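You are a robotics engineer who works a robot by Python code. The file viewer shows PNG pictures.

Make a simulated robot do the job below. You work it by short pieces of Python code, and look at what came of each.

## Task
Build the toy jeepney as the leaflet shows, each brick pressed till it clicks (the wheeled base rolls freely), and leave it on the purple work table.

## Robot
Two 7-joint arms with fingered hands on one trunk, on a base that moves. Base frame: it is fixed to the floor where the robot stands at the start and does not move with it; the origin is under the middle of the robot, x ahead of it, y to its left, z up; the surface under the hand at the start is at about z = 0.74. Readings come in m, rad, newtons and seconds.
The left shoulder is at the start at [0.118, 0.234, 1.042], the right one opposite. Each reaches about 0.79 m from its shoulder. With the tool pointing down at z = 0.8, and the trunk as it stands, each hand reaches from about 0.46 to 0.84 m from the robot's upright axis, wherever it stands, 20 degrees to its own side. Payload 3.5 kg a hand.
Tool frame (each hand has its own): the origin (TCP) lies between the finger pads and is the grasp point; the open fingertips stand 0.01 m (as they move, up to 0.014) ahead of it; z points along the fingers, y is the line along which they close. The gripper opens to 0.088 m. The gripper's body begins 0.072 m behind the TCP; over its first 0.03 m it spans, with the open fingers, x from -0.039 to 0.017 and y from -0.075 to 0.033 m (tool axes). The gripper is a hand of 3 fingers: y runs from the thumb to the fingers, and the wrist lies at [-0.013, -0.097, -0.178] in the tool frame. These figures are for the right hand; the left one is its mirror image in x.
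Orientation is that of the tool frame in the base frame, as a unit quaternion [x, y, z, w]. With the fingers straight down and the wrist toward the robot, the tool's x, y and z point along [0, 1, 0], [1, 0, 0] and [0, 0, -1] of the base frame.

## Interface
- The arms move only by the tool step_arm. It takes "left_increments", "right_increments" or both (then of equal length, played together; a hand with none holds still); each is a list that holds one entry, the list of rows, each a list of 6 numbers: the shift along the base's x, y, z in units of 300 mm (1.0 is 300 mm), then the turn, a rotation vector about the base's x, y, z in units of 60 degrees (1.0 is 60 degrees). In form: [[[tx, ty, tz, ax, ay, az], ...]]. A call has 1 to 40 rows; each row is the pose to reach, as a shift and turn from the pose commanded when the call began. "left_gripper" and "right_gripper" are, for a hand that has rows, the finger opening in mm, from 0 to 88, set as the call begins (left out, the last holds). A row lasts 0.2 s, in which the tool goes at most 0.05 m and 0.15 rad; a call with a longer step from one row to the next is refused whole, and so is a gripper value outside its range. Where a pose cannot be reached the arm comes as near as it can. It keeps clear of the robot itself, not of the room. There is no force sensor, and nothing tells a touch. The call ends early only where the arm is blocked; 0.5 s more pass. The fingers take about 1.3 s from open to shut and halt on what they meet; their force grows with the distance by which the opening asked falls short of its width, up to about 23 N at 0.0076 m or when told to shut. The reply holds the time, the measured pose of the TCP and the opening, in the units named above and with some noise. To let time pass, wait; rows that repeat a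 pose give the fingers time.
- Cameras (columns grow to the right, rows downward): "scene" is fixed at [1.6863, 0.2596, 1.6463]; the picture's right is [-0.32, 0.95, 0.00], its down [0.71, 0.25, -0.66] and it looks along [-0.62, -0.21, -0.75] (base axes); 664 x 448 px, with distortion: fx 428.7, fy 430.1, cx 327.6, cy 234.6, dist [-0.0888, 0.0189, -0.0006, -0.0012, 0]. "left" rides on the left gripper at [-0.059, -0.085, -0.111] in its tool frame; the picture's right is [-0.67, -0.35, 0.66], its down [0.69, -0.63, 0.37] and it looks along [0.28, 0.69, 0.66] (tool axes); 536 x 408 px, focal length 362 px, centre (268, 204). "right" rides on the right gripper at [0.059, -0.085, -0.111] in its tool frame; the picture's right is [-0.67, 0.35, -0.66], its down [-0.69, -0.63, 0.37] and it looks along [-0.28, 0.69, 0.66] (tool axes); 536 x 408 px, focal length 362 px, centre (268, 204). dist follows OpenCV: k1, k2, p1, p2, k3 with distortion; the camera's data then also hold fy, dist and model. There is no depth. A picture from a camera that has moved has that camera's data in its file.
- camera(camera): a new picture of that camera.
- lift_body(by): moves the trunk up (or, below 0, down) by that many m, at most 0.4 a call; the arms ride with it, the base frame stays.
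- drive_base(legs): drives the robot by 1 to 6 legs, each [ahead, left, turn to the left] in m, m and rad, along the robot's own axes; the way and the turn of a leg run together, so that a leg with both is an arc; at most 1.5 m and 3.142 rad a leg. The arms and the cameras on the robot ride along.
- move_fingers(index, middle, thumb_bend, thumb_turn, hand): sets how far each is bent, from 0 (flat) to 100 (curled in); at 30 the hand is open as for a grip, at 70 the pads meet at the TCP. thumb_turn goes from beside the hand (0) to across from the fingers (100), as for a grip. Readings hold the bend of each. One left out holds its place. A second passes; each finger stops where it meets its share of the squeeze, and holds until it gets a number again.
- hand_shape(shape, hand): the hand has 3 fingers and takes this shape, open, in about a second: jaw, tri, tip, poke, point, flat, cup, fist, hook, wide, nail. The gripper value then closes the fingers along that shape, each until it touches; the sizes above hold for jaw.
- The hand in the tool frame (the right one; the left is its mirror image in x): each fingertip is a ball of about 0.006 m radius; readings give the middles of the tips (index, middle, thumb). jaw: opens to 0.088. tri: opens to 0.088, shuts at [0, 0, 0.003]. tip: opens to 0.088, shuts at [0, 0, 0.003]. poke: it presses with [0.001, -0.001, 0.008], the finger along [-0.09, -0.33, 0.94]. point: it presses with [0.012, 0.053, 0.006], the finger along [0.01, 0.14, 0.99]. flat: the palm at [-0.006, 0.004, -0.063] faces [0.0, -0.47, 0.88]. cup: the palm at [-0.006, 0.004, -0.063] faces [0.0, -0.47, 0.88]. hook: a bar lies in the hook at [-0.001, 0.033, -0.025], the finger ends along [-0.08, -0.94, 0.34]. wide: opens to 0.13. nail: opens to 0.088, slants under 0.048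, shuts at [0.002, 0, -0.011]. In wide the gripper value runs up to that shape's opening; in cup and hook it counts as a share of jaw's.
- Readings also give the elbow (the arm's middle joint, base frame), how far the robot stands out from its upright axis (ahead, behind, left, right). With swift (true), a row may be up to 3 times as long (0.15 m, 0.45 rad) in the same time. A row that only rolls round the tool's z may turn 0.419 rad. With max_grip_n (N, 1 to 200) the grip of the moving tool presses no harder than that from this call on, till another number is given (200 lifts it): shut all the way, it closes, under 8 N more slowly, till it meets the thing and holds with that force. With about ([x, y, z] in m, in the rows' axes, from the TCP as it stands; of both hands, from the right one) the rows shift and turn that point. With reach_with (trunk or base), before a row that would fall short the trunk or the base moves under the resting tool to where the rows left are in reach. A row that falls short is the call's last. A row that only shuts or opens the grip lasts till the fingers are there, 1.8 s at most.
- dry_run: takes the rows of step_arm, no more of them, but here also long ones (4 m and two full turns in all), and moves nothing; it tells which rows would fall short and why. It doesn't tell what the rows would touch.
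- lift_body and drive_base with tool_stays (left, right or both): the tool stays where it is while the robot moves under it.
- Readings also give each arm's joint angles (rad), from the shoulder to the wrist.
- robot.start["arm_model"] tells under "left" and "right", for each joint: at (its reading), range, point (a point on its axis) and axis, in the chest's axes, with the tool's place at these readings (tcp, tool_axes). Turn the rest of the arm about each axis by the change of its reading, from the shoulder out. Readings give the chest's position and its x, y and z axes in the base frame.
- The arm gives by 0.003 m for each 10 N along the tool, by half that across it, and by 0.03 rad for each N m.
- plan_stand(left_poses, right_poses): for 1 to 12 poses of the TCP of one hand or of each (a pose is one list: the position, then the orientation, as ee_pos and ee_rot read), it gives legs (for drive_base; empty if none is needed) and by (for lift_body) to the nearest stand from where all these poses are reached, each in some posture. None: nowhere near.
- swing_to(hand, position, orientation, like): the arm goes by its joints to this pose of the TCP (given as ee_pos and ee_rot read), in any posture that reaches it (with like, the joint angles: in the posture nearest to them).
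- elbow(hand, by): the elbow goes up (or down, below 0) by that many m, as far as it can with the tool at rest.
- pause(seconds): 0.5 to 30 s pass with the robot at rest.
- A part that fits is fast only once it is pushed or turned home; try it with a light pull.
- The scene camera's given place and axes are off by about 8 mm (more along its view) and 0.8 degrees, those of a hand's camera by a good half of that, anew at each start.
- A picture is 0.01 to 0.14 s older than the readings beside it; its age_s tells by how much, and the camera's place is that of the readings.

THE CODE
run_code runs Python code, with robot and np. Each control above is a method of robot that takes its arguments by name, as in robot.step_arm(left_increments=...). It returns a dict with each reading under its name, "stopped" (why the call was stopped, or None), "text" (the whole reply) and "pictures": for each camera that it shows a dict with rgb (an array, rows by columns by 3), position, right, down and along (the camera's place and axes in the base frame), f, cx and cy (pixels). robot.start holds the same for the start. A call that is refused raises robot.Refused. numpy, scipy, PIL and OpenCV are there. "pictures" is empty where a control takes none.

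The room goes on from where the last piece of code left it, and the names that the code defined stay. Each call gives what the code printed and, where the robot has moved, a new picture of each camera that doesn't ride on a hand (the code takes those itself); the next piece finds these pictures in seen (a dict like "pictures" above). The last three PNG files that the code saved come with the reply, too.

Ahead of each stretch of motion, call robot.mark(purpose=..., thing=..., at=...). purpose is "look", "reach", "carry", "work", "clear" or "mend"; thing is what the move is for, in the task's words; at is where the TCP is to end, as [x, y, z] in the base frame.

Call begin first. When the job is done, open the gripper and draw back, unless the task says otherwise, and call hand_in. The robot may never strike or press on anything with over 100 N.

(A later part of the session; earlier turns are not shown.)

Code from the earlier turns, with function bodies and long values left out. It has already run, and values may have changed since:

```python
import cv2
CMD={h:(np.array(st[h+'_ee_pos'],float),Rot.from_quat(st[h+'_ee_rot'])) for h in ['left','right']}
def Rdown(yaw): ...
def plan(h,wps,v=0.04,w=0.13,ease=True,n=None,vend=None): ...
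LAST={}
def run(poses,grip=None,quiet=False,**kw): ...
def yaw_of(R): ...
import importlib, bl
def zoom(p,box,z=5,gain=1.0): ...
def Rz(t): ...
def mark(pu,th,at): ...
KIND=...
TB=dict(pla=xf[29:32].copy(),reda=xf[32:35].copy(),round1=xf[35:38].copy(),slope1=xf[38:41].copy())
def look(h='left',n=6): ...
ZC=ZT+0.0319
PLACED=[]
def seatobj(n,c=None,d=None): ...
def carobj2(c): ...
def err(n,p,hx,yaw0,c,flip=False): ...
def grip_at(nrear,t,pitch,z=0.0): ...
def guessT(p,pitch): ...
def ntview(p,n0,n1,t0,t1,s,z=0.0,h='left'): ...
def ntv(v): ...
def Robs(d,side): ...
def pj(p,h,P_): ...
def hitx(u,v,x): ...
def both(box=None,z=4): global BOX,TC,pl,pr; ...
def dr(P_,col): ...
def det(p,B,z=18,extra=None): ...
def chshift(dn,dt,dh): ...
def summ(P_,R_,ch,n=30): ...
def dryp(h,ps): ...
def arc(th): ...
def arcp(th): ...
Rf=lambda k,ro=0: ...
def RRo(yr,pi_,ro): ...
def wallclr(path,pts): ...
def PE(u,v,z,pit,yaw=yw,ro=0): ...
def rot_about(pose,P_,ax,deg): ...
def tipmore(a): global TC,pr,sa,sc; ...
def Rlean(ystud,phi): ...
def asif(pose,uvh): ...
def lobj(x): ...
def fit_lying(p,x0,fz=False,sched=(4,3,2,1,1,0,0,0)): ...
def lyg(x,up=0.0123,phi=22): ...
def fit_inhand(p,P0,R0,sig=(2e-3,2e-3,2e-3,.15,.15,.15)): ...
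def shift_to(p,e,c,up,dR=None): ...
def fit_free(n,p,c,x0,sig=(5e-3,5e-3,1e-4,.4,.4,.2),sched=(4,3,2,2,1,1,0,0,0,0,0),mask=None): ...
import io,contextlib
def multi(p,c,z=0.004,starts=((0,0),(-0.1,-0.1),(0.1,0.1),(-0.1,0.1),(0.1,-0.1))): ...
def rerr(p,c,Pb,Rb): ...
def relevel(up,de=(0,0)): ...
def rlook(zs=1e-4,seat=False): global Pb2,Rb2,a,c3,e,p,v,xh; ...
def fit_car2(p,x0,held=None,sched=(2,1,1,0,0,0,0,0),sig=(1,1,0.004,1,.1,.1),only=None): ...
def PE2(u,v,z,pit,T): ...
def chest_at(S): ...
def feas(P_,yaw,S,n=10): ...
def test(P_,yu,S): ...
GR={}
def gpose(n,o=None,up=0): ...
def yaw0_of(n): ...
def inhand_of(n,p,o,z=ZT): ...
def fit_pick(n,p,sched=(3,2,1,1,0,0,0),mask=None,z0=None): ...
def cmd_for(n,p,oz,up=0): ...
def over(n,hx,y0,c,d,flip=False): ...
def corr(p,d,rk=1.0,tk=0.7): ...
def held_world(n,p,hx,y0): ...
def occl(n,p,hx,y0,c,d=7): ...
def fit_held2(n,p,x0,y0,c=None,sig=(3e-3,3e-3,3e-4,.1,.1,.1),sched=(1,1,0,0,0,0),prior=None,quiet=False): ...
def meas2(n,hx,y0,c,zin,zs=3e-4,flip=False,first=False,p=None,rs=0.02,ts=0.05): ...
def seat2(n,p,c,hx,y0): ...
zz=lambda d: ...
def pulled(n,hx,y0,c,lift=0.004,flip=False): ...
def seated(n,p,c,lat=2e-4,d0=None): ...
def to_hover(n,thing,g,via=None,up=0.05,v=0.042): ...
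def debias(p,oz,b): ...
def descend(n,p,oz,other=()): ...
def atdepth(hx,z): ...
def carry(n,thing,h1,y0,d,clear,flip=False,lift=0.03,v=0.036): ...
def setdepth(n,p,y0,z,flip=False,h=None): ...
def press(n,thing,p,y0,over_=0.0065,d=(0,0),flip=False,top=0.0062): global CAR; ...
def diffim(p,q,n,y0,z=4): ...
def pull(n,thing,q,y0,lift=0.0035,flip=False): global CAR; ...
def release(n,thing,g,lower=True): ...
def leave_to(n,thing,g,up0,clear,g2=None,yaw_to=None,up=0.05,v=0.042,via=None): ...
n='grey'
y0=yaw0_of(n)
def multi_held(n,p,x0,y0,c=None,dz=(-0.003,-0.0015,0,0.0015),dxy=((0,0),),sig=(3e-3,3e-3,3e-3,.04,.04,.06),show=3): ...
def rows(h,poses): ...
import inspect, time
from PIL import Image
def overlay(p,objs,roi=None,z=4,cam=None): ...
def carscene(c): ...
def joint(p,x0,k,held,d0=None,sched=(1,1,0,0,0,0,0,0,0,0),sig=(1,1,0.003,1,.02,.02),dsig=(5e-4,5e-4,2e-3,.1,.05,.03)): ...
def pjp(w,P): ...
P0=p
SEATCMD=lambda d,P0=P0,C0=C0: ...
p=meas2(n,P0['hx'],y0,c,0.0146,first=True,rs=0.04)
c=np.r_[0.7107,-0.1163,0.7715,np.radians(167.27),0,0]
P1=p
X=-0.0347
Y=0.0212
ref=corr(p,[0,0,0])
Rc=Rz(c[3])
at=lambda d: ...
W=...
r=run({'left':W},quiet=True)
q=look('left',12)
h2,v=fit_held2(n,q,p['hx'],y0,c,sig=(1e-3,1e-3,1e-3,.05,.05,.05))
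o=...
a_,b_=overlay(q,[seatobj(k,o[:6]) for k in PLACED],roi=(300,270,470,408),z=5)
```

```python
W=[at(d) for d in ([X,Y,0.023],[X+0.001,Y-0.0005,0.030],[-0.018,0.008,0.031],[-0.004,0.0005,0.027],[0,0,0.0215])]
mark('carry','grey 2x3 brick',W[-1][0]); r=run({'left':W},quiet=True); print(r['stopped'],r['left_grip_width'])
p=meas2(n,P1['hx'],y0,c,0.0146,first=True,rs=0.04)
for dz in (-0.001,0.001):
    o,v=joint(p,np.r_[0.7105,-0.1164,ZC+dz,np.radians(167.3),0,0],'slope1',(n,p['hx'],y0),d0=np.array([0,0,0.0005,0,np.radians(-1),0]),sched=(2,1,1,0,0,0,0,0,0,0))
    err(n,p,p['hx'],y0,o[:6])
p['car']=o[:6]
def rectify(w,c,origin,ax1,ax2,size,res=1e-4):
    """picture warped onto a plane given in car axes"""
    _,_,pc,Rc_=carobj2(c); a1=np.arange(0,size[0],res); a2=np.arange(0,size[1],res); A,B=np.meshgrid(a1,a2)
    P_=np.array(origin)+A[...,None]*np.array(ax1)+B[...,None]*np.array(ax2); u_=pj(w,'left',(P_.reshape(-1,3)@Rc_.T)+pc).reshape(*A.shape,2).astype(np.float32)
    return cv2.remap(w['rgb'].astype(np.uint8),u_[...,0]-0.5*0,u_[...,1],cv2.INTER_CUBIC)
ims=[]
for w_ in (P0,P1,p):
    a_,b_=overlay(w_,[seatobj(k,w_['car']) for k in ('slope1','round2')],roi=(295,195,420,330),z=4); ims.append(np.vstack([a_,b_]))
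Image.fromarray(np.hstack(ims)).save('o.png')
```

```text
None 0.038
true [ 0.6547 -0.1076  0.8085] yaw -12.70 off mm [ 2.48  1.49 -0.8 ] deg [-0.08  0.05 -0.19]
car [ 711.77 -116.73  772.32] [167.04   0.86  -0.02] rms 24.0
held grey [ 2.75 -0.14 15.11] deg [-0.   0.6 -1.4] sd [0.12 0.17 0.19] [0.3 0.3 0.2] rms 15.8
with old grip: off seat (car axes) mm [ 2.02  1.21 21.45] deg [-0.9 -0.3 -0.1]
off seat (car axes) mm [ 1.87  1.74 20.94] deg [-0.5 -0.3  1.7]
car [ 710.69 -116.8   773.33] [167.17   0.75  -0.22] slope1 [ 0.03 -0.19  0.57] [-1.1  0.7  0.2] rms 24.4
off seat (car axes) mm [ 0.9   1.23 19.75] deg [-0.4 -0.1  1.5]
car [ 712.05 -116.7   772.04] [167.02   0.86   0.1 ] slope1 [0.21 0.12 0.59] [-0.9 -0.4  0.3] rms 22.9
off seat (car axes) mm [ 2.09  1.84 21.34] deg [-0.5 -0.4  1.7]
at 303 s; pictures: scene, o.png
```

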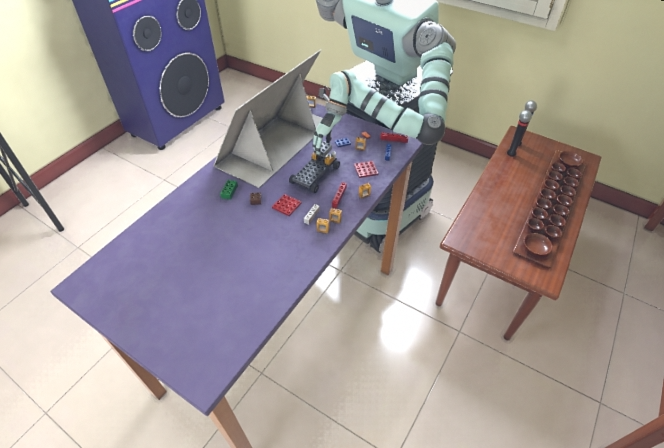

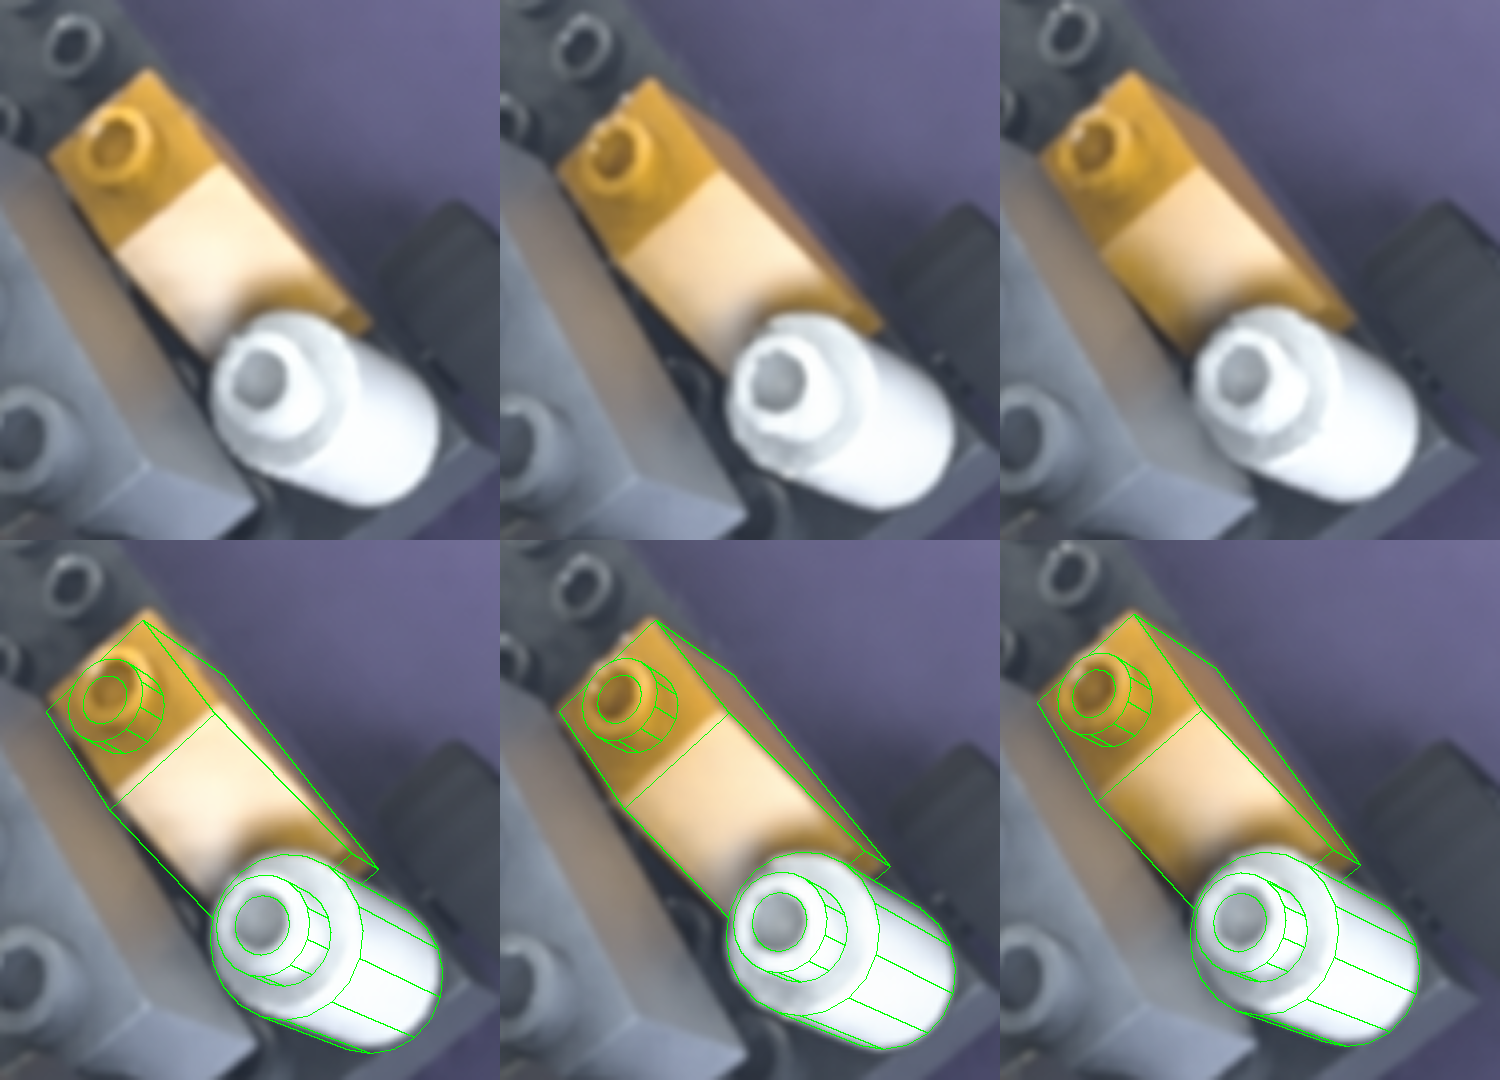

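```python
p['e']=np.array([1.7,1.55,21.4])*1e-3; p['a']=np.radians([-0.4,-0.3,1.6]); P2=p
ref=corr(p,[0,0,0]); Rc=Rz(p['car'][3]); at=lambda d:(ref[0]+Rc@np.array(d),ref[1])
W=[at(d) for d in ([0,0,0.0210],[0,0,0.0192],[0,0,0.0170])]
mark('carry','grey 2x3 brick',at([0,0,0.0006])[0]); r=run({'left':W},quiet=True); print(r['stopped'],r['left_grip_width'])
c=np.r_[0.7115,-0.1167,ZC,np.radians(167.1),0,0]
def free2(n,hx,y0,c,flip=False,p=None,zs=2e-3,rs=0.04,dzs=(0.0,)):
    """both the car and the held part by their size alone"""
    p=look('left',16) if p is None else p; best=None
    for dz in dzs:
        x0=np.r_[c[:2],ZC+dz,c[3],0,0]
        c2,vc=fit_car2(p,x0,(n,hx,y0),sched=(3,2,1,1,0,0,0,0,0,0,0,0),sig=(1,1,0.003,1,.015,.015))
        if best is None or vc.rms<best[1].rms: best=(c2,vc)
    c2,vc=best
    h2,v=fit_held2(n,p,hx,y0,c2,sig=(1e-3,1e-3,zs,rs,rs,rs),sched=(1,1,0,0,0,0,0,0)); e,a=err(n,p,h2,y0,c2,flip); p.update(hx=h2,car=c2,e=e,a=a,v=v,vc=vc); return p
p=free2(n,P2['hx'],y0,c,dzs=(-0.001,0.001))
a_,b_=overlay(p,[seatobj(k,p['car']) for k in ('slope1','round2')],roi=(235,195,420,380),z=4)
Image.fromarray(np.hstack([a_,b_])).save('o.png')
```

```text
None 0.038
true [ 0.6564 -0.1046  0.8031] yaw -14.15 off mm [ 2.25  3.29 -1.76] deg [-0.04  0.05 -0.04]
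car [ 711.65 -115.17  769.93] [167.09   0.63   0.19] rms 22.7
car [ 711.69 -115.17  769.9 ] [167.07   0.62   0.21] rms 22.7
held grey [ 3.05 -0.23 14.85] deg [ 0.3  3.6 -1.3] sd [0.18 0.24 0.29] [0.3 0.4 0.2] rms 19.4
off seat (car axes) mm [ 0.35 -0.52 18.46] deg [-3.1 -0.6  0.1]
at 304 s; pictures: scene, o.png
```

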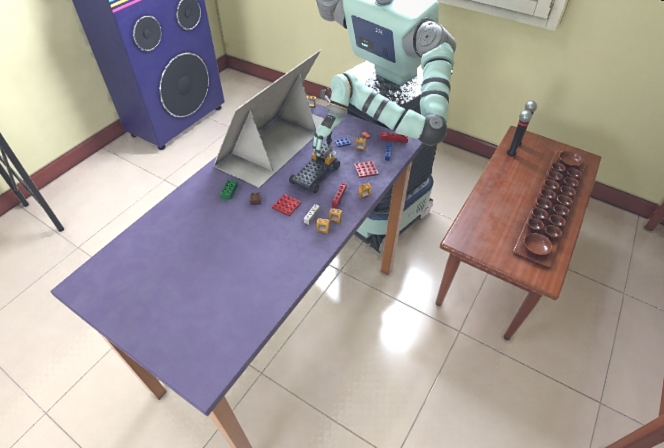

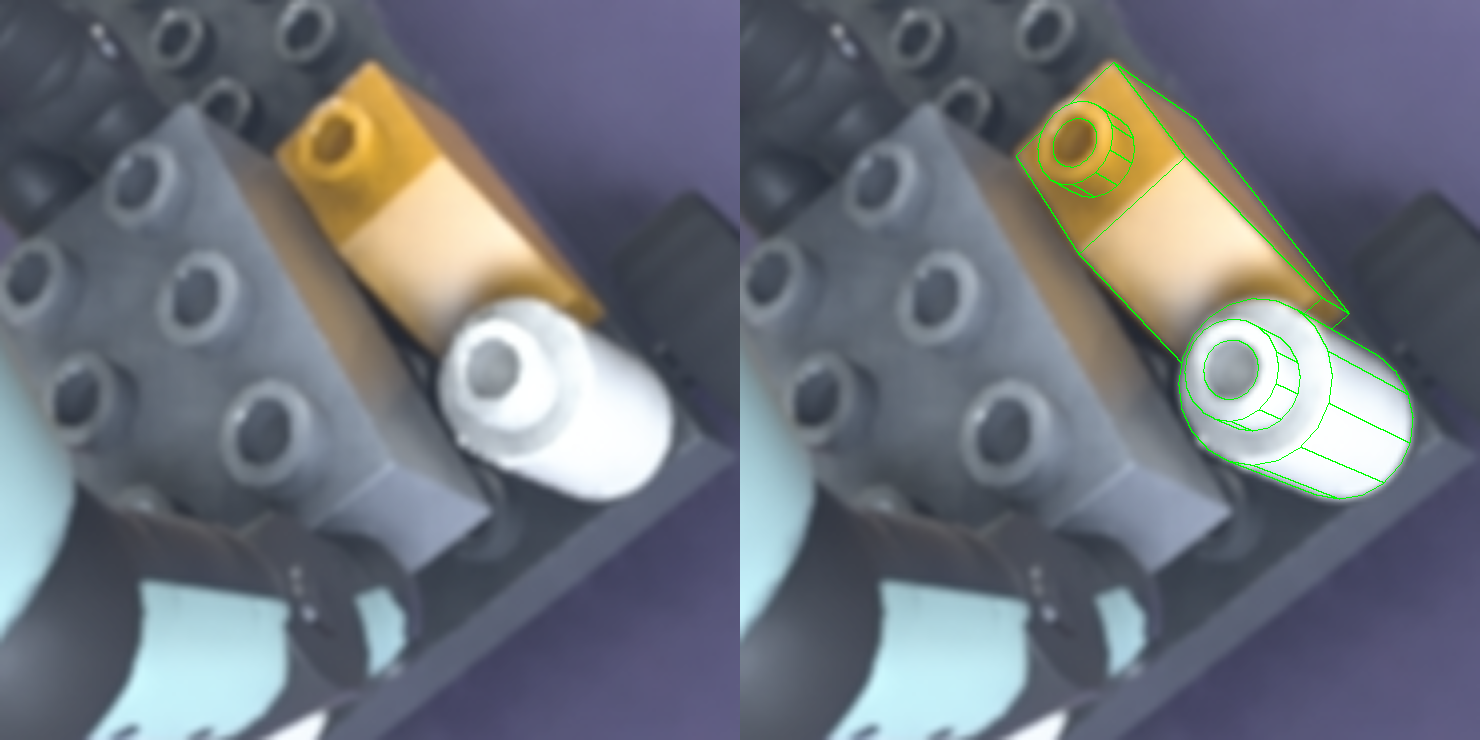

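```python
W=[at(d) for d in ([0,0.0008,0.0170],[0,0.0014,0.0163])]
r=run({'left':W},quiet=True); print(r['stopped'],r['left_grip_width'])
pa=p; p=free2(n,p['hx'],y0,p['car'],dzs=(-0.001,0.001))
a_,b_=overlay(p,[seatobj(k,p['car']) for k in ('slope1','round2')],roi=(235,195,420,380),z=4)
Image.fromarray(np.hstack([a_,b_])).save('o.png')
```

```text
None 0.0378
true [ 0.6556 -0.1073  0.8017] yaw -13.95 off mm [ 1.75  1.92 -2.46] deg [-0.07  0.1   0.16]
car [ 710.59 -118.08  770.83] [165.77  -0.21  -0.24] rms 26.0
car [ 711.16 -117.36  770.44] [166.09  -0.49  -0.14] rms 28.4
held grey [ 3.4   0.3  15.61] deg [0.3 1.2 0.8] sd [0.21 0.23 0.28] [0.3 0.5 0.2] rms 15.4
off seat (car axes) mm [-0.21 -0.03 14.95] deg [ 0.2 -0.2 -0.5]
at 305 s; pictures: scene, o.png
```

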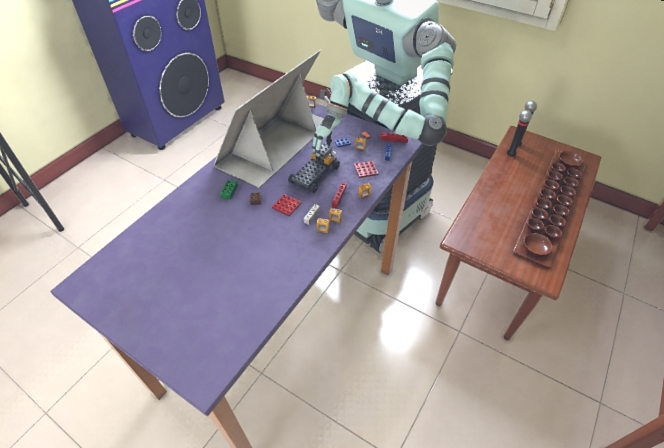

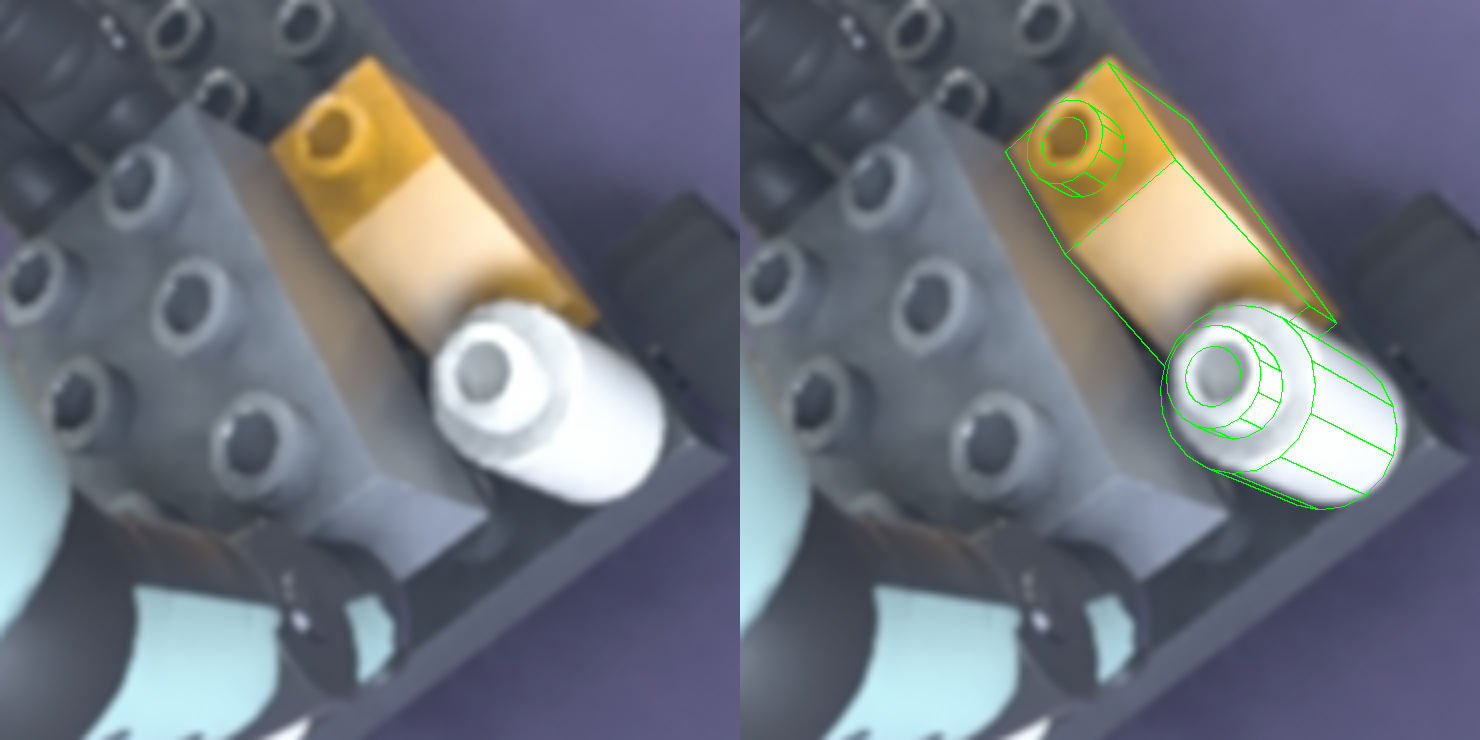

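```python
def carfit(p,c,held,starts=((0,0,0),(0.001,0,0),(-0.001,0,0),(0,0.001,0),(0,-0.001,0)),sched=(1,1,1,0,0,0,0,0,0,0),ts=0.012):
    R_=[]
    for s_ in starts:
        with contextlib.redirect_stdout(io.StringIO()): c2,vc=fit_car2(p,np.r_[np.array(c[:3])+s_,c[3],0,0],held,sched=sched,sig=(1,1,0.003,1,ts,ts))
        R_.append((vc.rms,c2,vc))
    R_.sort(key=lambda t:t[0])
    for r_,c2,vc in R_[:3]: print('  car',(c2[:3]*1e3).round(2),np.degrees(c2[3:]).round(2),'rms %.1f'%r_)
    return R_[0][1],R_[0][2]
t0=time.time(); c2,vc=carfit(p,np.r_[0.711,-0.117,0.7705,np.radians(167.0)],(n,p['hx'],y0)); print(time.time()-t0)
p['car']=c2; p['e'],p['a']=err(n,p,p['hx'],y0,c2)
a_,b_=overlay(p,carscene(c2),roi=(220,130,470,400),z=5)
Image.fromarray(b_).save('o.png')
```

```text
car [ 710.53 -118.56  770.42] [166.14   0.37   0.04] rms 22.4
  car [ 710.24 -118.5   770.79] [166.06   0.26  -0.1 ] rms 22.8
  car [ 710.42 -118.5   770.64] [166.02   0.18  -0.05] rms 22.9
20.76704168319702
off seat (car axes) mm [-0.24 -0.71 15.65] deg [-0.4 -0.5 -0.8]
at 305 s; pictures: o.png
```

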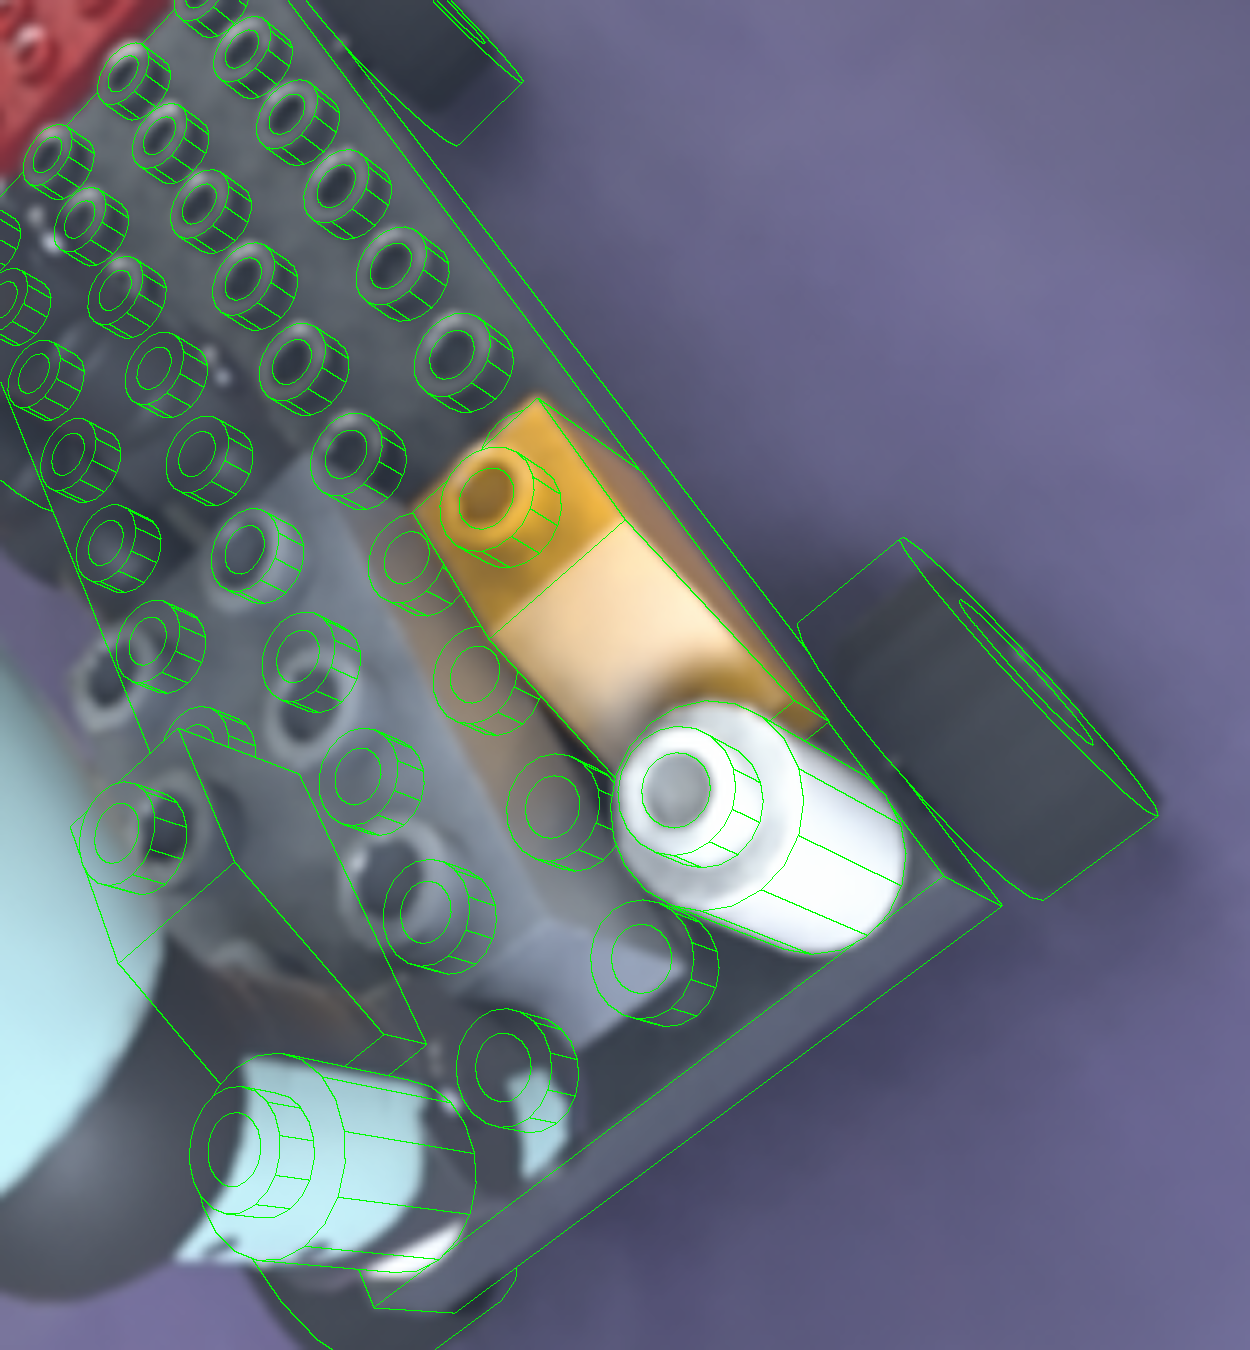

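```python
p['a']=np.radians([0,0,-0.3]); p['e']=np.array([-0.2,-0.3,15.7])*1e-3; P3=p
ref=corr(p,[0,0,0]); Rc=Rz(p['car'][3]); at=lambda d:(ref[0]+Rc@np.array(d),ref[1])
W=[at(d) for d in ([0,0,0.012],[0,0,0.0075],[0,0,0.004],[0,0,0.001],[0,0,-0.0005])]
mark('work','grey 2x3 brick',at([0,0,0])[0]); r=run({'left':W},quiet=True); print(r['stopped'],r['left_grip_width'])
def both(n,hx,y0,c,flip=False,p=None,rs=0.04,zs=2e-3,starts=((0,0,0),(0.001,0,-0.001),(0,0.001,0),(0,-0.001,0))):
    p=look('left',16) if p is None else p
    c0=np.r_[c[:3],c[3]]
    with contextlib.redirect_stdout(io.StringIO()): c1,_=fit_car2(p,np.r_[c0,0,0],(n,hx,y0),sched=(3,2,2,1,1),sig=(1,1,0.002,1,.012,.012))
    c2,vc=carfit(p,c1,(n,hx,y0),starts=starts)
    h2,v=fit_held2(n,p,hx,y0,c2,sig=(1e-3,1e-3,zs,rs,rs,rs),sched=(1,1,0,0,0,0,0,0)); e,a=err(n,p,h2,y0,c2,flip); p.update(hx=h2,car=c2,e=e,a=a,v=v,vc=vc); return p
S1=both(n,p['hx'],y0,p['car'])
Image.fromarray(zoom(S1,(215,150,440,380),5)).save('o.png')
```

```text
None 0.0379
true [ 0.6555 -0.1079  0.7875] yaw -13.84 off mm [ 1.86  1.63 -0.45] deg [-0.09 -0.27 -0.03]
  car [ 710.39 -119.34  770.12] [165.91   0.13   0.02] rms 18.8
  car [ 710.45 -119.36  770.03] [165.92   0.21   0.07] rms 18.8
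  car [ 710.34 -119.33  770.21] [165.9    0.01  -0.01] rms 18.8
held grey [ 3.1   0.52 15.05] deg [-0.2  2.   0. ] sd [0.26 0.25 0.26] [0.3 0.5 0.3] rms 15.6
off seat (car axes) mm [-0.48 -0.55  2.31] deg [-1.   0.3  0.2]
at 306 s; pictures: scene, o.png
```

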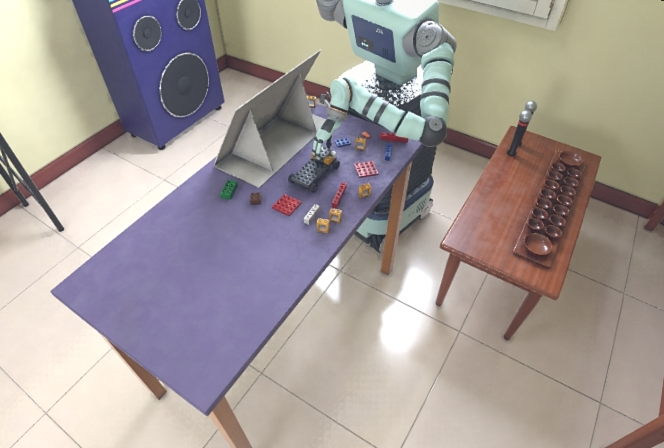

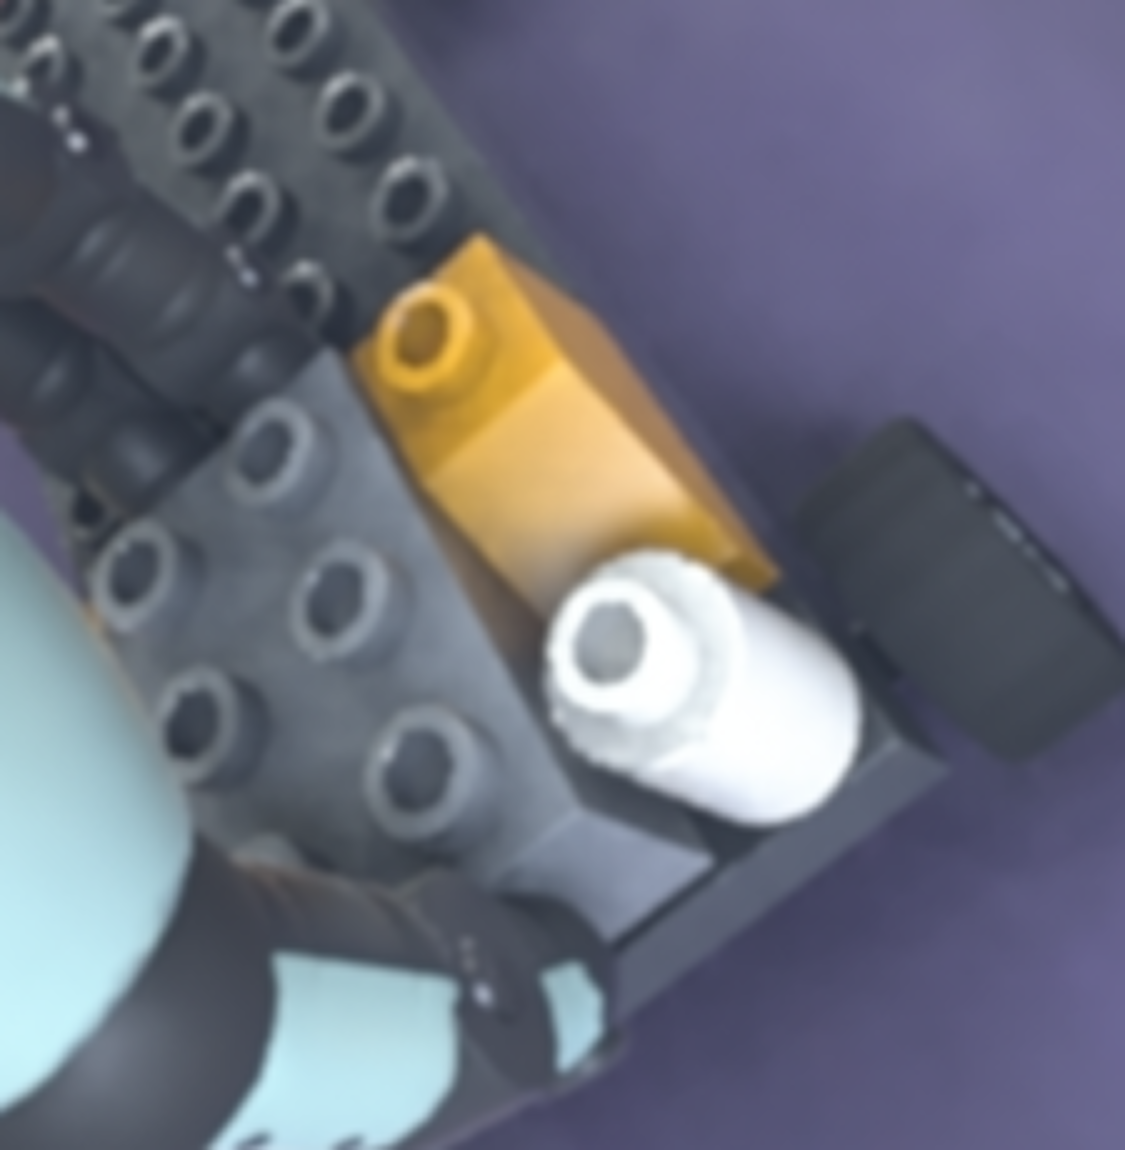

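```python
W=[at(d) for d in ([0,0,-0.002],[0,0,-0.004])]
r=run({'left':W},quiet=True); print(r['stopped'],r['left_grip_width'])
S2=both(n,S1['hx'],y0,S1['car'])
Image.fromarray(np.hstack([zoom(w_,(270,190,420,370),5) for w_ in (S1,S2)])).save('o.png')
```

```text
None 0.0379
true [ 0.6548 -0.1083  0.7871] yaw -13.86 off mm [1.18 1.21 2.65] deg [-0.08 -0.32 -0.05]
  car [ 709.85 -119.49  770.27] [165.91   0.12   0.04] rms 18.6
  car [ 709.81 -119.52  770.24] [165.95   0.3    0.05] rms 18.6
  car [ 709.64 -119.47  770.52] [165.92  -0.05  -0.07] rms 18.6
held grey [ 3.29  0.29 14.39] deg [-0.1  2.9 -0.2] sd [0.26 0.28 0.3 ] [0.3 0.5 0.2] rms 15.9
off seat (car axes) mm [-0.2  -0.46  2.44] deg [-1.9  0.3  0.4]
at 307 s; pictures: scene, o.png
```

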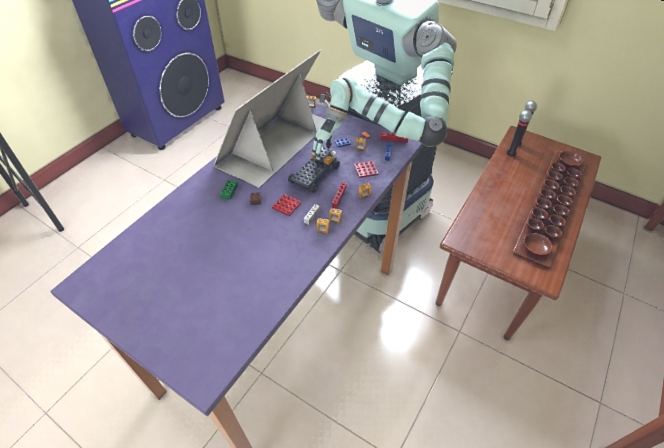

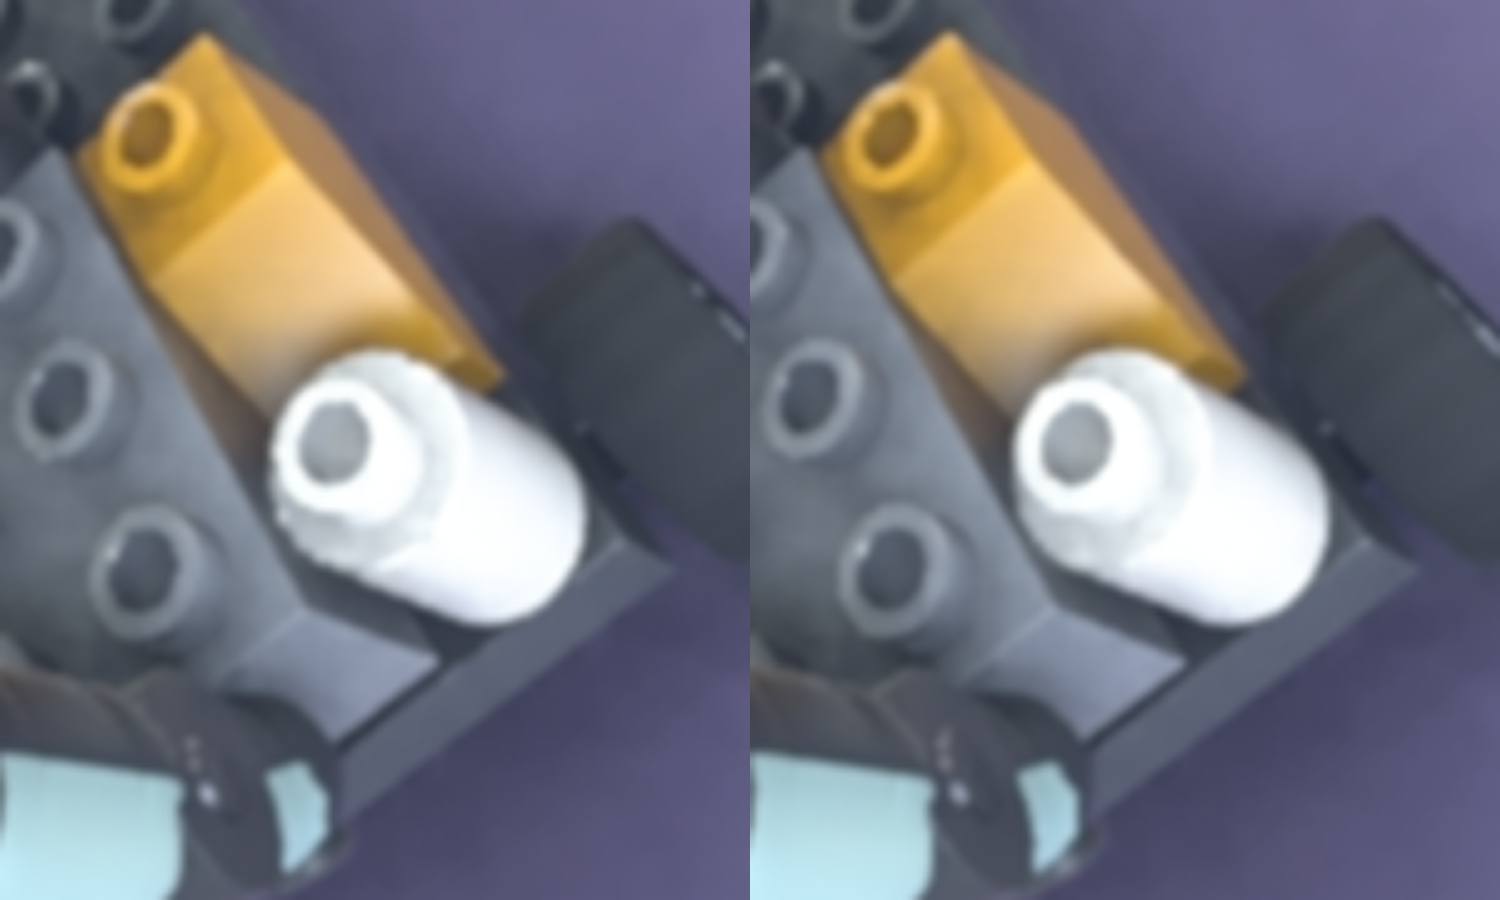

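```python
W=[at(d) for d in ([0,0,-0.0055],[0,0,-0.0075])]
r=run({'left':W},{'left':0},quiet=True,max_grip_n=25); print(r['stopped'],r['left_grip_width'])
S3=both(n,S2['hx'],y0,S2['car'])
Image.fromarray(np.hstack([zoom(w_,(270,190,420,370),5) for w_ in (S2,S3)])).save('o.png')
```

```text
None 0.0376
true [ 0.6572 -0.1085  0.7862] yaw -13.99 off mm [3.61 1.04 5.22] deg [-0.22 -0.35 -0.18]
  car [ 711.51 -119.51  772.86] [165.89  -0.01  -0.26] rms 18.2
  car [ 711.09 -119.57  773.08] [165.97   0.29  -0.28] rms 18.6
  car [ 710.88 -119.54  773.35] [165.91   0.09  -0.36] rms 19.0
held grey [ 3.5  -0.01 13.82] deg [-0.1  3.2 -0.6] sd [0.25 0.27 0.27] [0.3 0.4 0.2] rms 14.9
off seat (car axes) mm [-0.71 -0.68 -0.81] deg [-1.9  0.6  0.7]
at 308 s; pictures: scene, o.png
```

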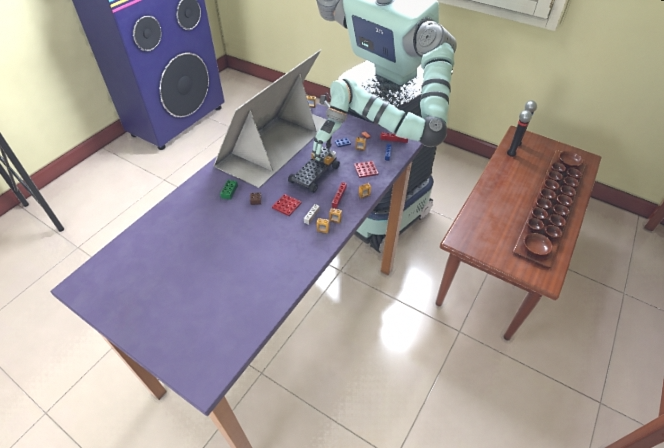

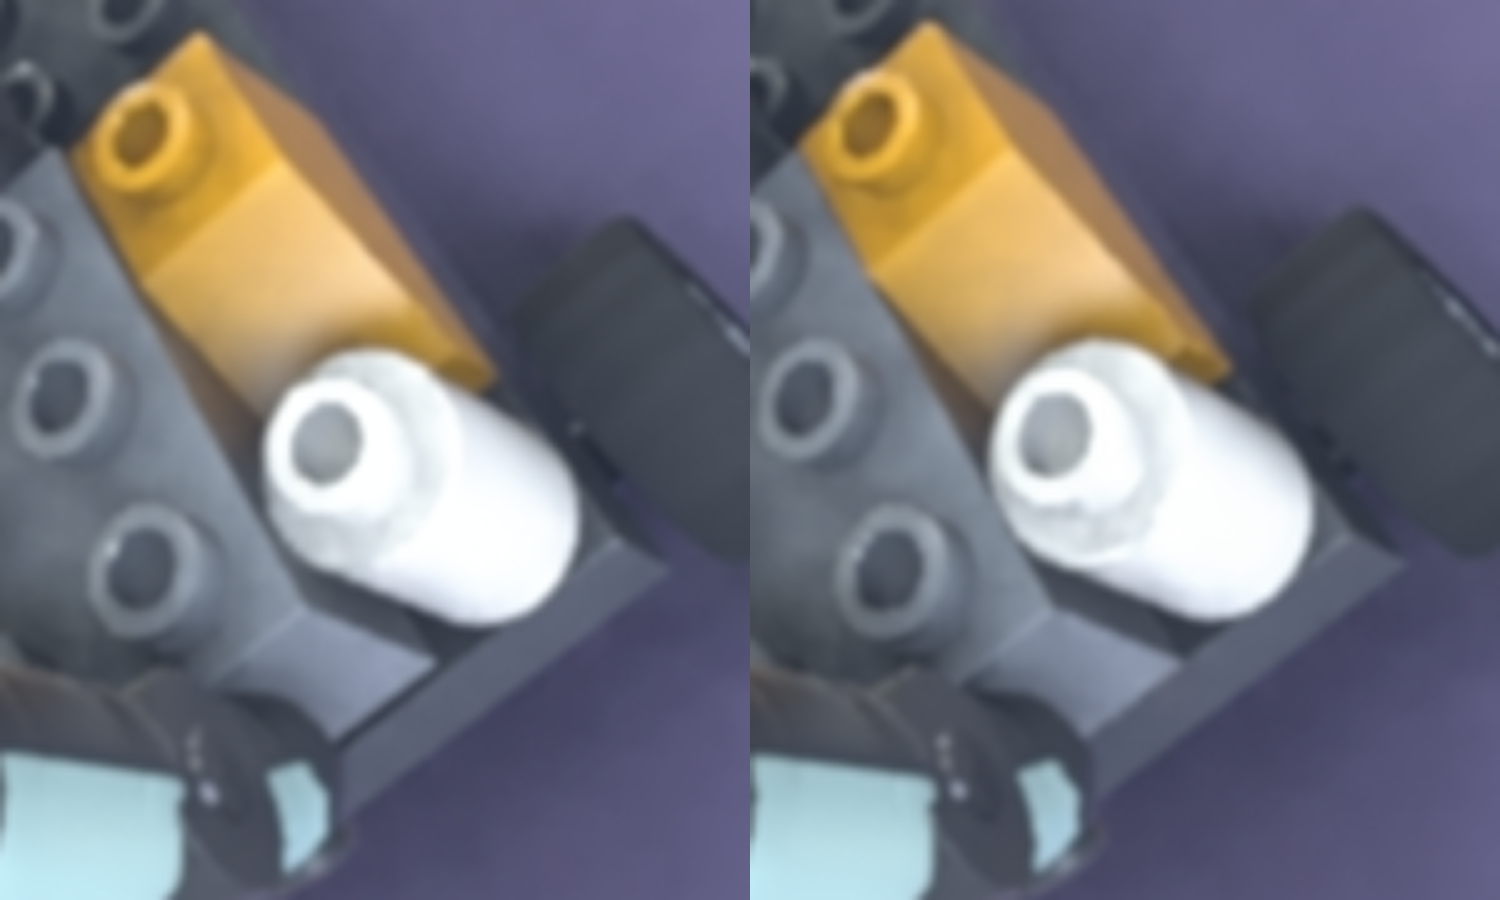

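```python
print({k:(np.array(v_[:2]).round(4).tolist(),round(np.degrees(v_[2]),1)) for k,v_ in TB.items()}); print(KIND)
```

```text
{'pla': ([0.6338, 0.0302], np.float64(31.9)), 'reda': ([0.7814, -0.0131], np.float64(-0.4)), 'round1': ([1.0557, -0.1918], np.float64(0.0)), 'slope1': ([0.5757, -0.1281], np.float64(101.3)), 'slope2': ([0.8376, 0.0504], np.float64(168.1)), 'w2': ([0.747, 0.057], np.float64(131.8)), 'w3': ([0.8749, 0.0065], np.float64(89.6)), 'w4': ([0.9222, -0.0147], np.float64(95.8)), 'plb': ([0.8646, -0.1501], np.float64(-12.9)), 'white': ([0.8834, -0.0635], np.float64(-9.0)), 'brown': ([0.8757, -0.2454], np.float64(24.9)), 'green': ([0.8652, -0.3404], np.float64(7.0)), 'round2': ([0.407, -0.0075], np.float64(0.3)), 'grey': ([0.4053, -0.0671], np.float64(-17.4)), 'blue': ([0.5338, 0.0786], np.float64(9.8)), 'redb': ([0.4462, 0.0815], np.float64(97.7)), 'bplate': ([0.5225, -0.082], np.float64(129.4)), 'tile': ([0.4557, -0.018], np.float64(52.2)), 'w1': ([0.5306, -0.018], np.float64(97.6)), 'screen': ([0.3404, -0.2762], np.float64(95.6))}
{'car': 'base', 'round1': 'round', 'round2': 'round', 'slope1': 'slope', 'slope2': 'slope', 'grey': 'b2x3', 'blue': 'b1x4', 'reda': 'b1x6', 'redb': 'b1x6', 'bplate': 'p2x3', 'tile': 'tile', 'w1': 'win2', 'w2': 'win2', 'w3': 'win2', 'w4': 'win2', 'pla': 'p4x4', 'plb': 'p4x4', 'white': 'b1x4', 'brown': 'b2x2', 'green': 'b2x4', 'screen': 'win4'}
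at 308 s; pictures: none, as the robot has not moved
```

```python
print(open(bl.__file__).read()[:9000])
```

```text
Traceback (most recent call last):
  File "code229", line 1, in <module>
    print(open(bl.__file__).read()[:9000])
               ^^^^^^^^^^^
AttributeError: module 'bl' has no attribute '__file__'. Did you mean: '__name__'?
at 308 s; pictures: none, as the robot has not moved
```

```python
print([k for k in dir(bl) if not k.startswith('__')])
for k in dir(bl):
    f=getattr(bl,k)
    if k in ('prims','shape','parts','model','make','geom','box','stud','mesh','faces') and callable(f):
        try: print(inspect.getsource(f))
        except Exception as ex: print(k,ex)
c0=CMD['left']
for gy in (0,180):
    GR['blue']=(0,0,0.0165,gy); gp=gpose('blue',up=0.0); ya=yaw_of(c0[1]); yb=(yaw_of(gp[1])+220)%360-220
    ps=plan('left',[(c0[0]+[0,0,0.06],None),(gp[0]+[0,0,0.06],Rdown((ya+yb)/2)),(gp[0]+[0,0,0.05],gp[1]),gp],v=0.045,w=0.3)
    print(gy,yb,len(ps),dryp('left',ps))
```

```text
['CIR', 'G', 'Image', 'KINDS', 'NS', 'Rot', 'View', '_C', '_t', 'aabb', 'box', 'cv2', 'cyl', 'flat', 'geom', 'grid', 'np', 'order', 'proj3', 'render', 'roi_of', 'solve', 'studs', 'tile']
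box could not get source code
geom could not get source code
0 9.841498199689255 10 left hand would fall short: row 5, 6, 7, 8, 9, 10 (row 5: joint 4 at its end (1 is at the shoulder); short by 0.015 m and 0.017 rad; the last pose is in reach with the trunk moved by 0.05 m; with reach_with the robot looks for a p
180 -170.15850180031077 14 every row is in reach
at 308 s; pictures: scene
```

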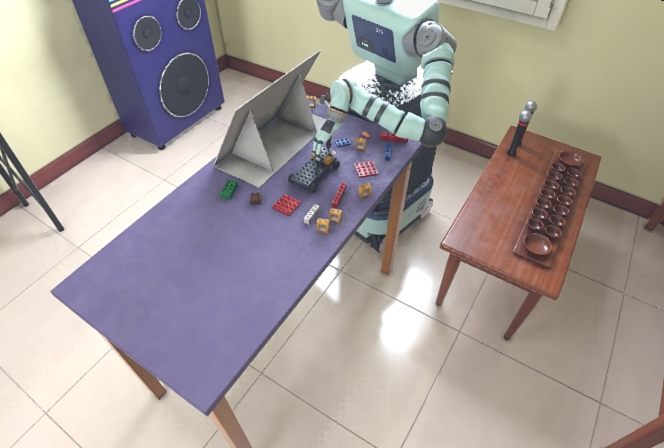

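```python
CAR=np.r_[0.7102,-0.1195,ZC,np.radians(165.9)]
LAST['rest']=at([0,0,-0.0003]); t=at([0,0,0.0030])
mark('work','grey 2x3 brick',t[0]); r=run({'left':[at([0,0,-0.001]),t]},quiet=True)
w=look('left',16)
c2,vc=fit_car2(w,np.r_[CAR[:2],ZC+0.001,CAR[3],0,-0.02],(n,S3['hx'],y0),sched=(3,2,1,1,0,0,0,0,0,0),sig=(1,1,0.004,1,.08,.08))
Image.fromarray(np.hstack([zoom(w_,(270,190,420,370),5) for w_ in (S3,w)])).save('o.png')
```

```text
true [ 0.6564 -0.1077  0.7893] yaw -13.96 off mm [ 2.84  1.83 -2.19] deg [-0.09 -0.07 -0.15]
car [ 710.87 -117.94  774.19] [167.61   1.12  -0.63] rms 18.6
at 308 s; pictures: scene, o.png
```

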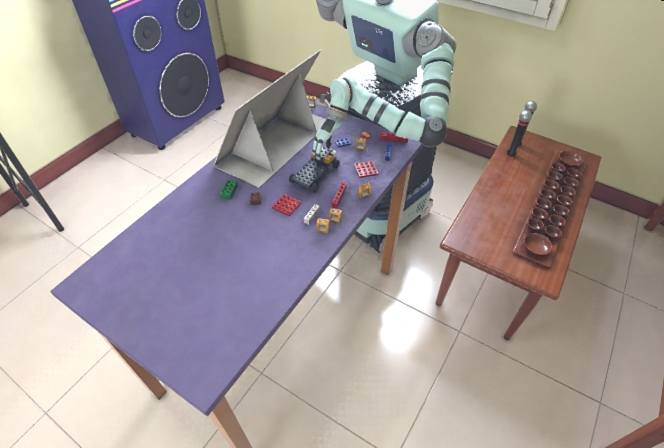

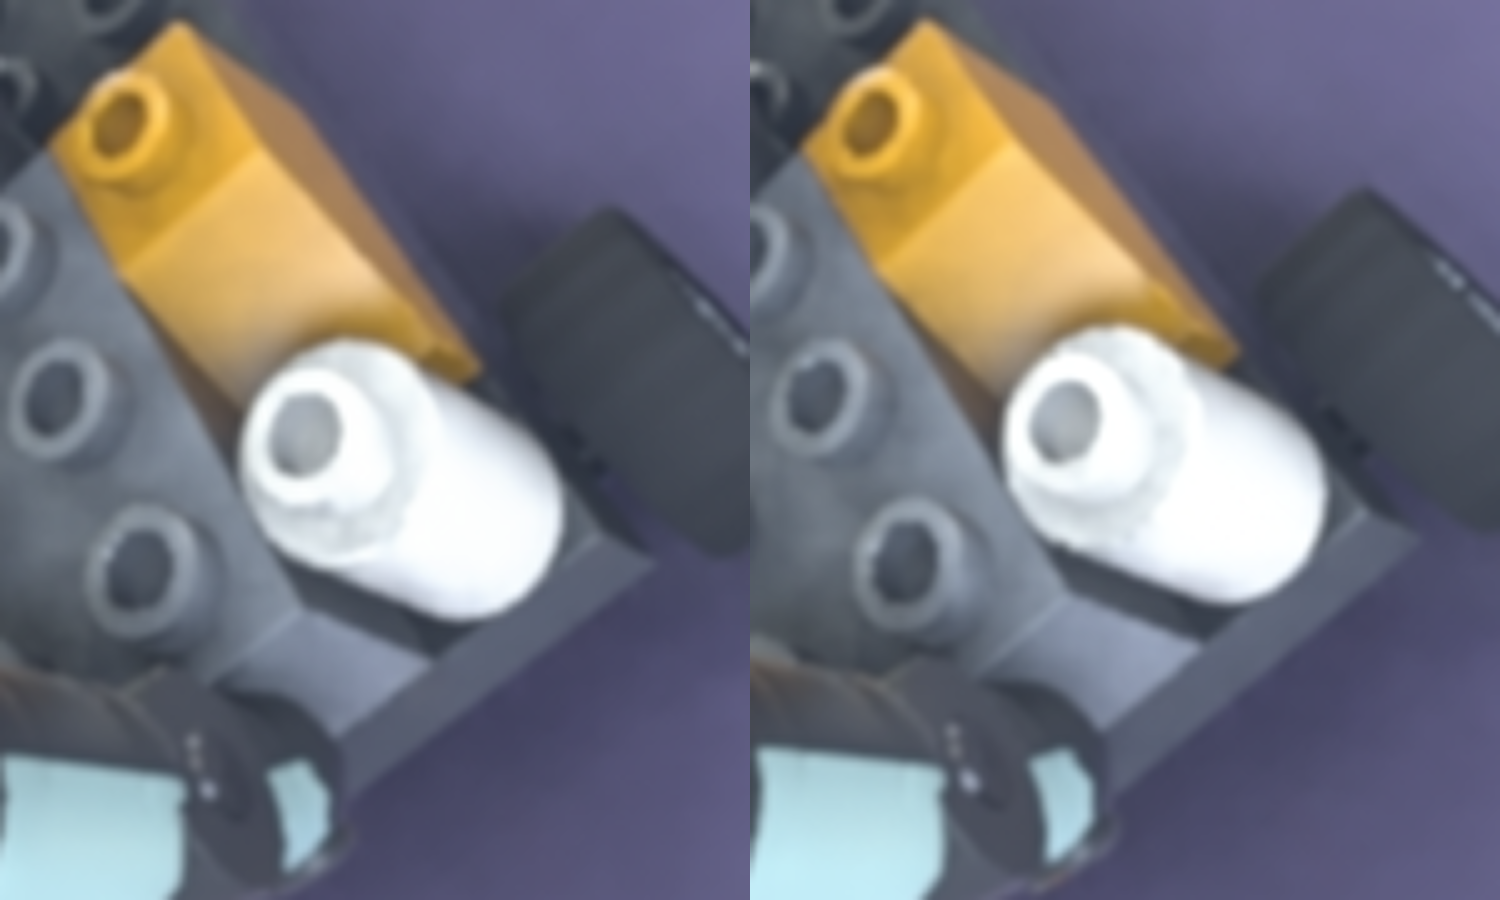

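```python
LAST['rest']=at([0,0,0.0]); LAST['thing']='grey 2x3 brick'
release('grey','grey 2x3 brick',58)
CAR=np.r_[0.7106,-0.118,ZC,np.radians(167.5)]
GR['blue']=(0,0.0015,0.0150,180); n='blue'; y0=yaw0_of(n); print(y0)
p,o,oz,v=leave_to(n,'blue 1x4 brick',58,0.028,0.83,g2=80)
a_,b_=overlay(p,[(n,KIND[n],np.r_[oz[:2],oz[3]],Rz(oz[2]))],roi=(130,120,460,408),z=3)
Image.fromarray(b_).save('o.png')
```

```text
90.0
22 every row is in reach
[0.641, 1.255, -0.346, 2.131, 2.749, -2.182, -0.784] None 0.0816 315.5
true [0.5347 0.0804 0.805 ] yaw -170.13 off mm [2.48 1.61 0.35] deg [0.18 0.54 0.03]
blue moved mm [-0.3  2.5] yaw 9.1 rms 7.9 | free z 1.43 +- 0.31 rms 7.6
at 315 s; pictures: scene, o.png
```

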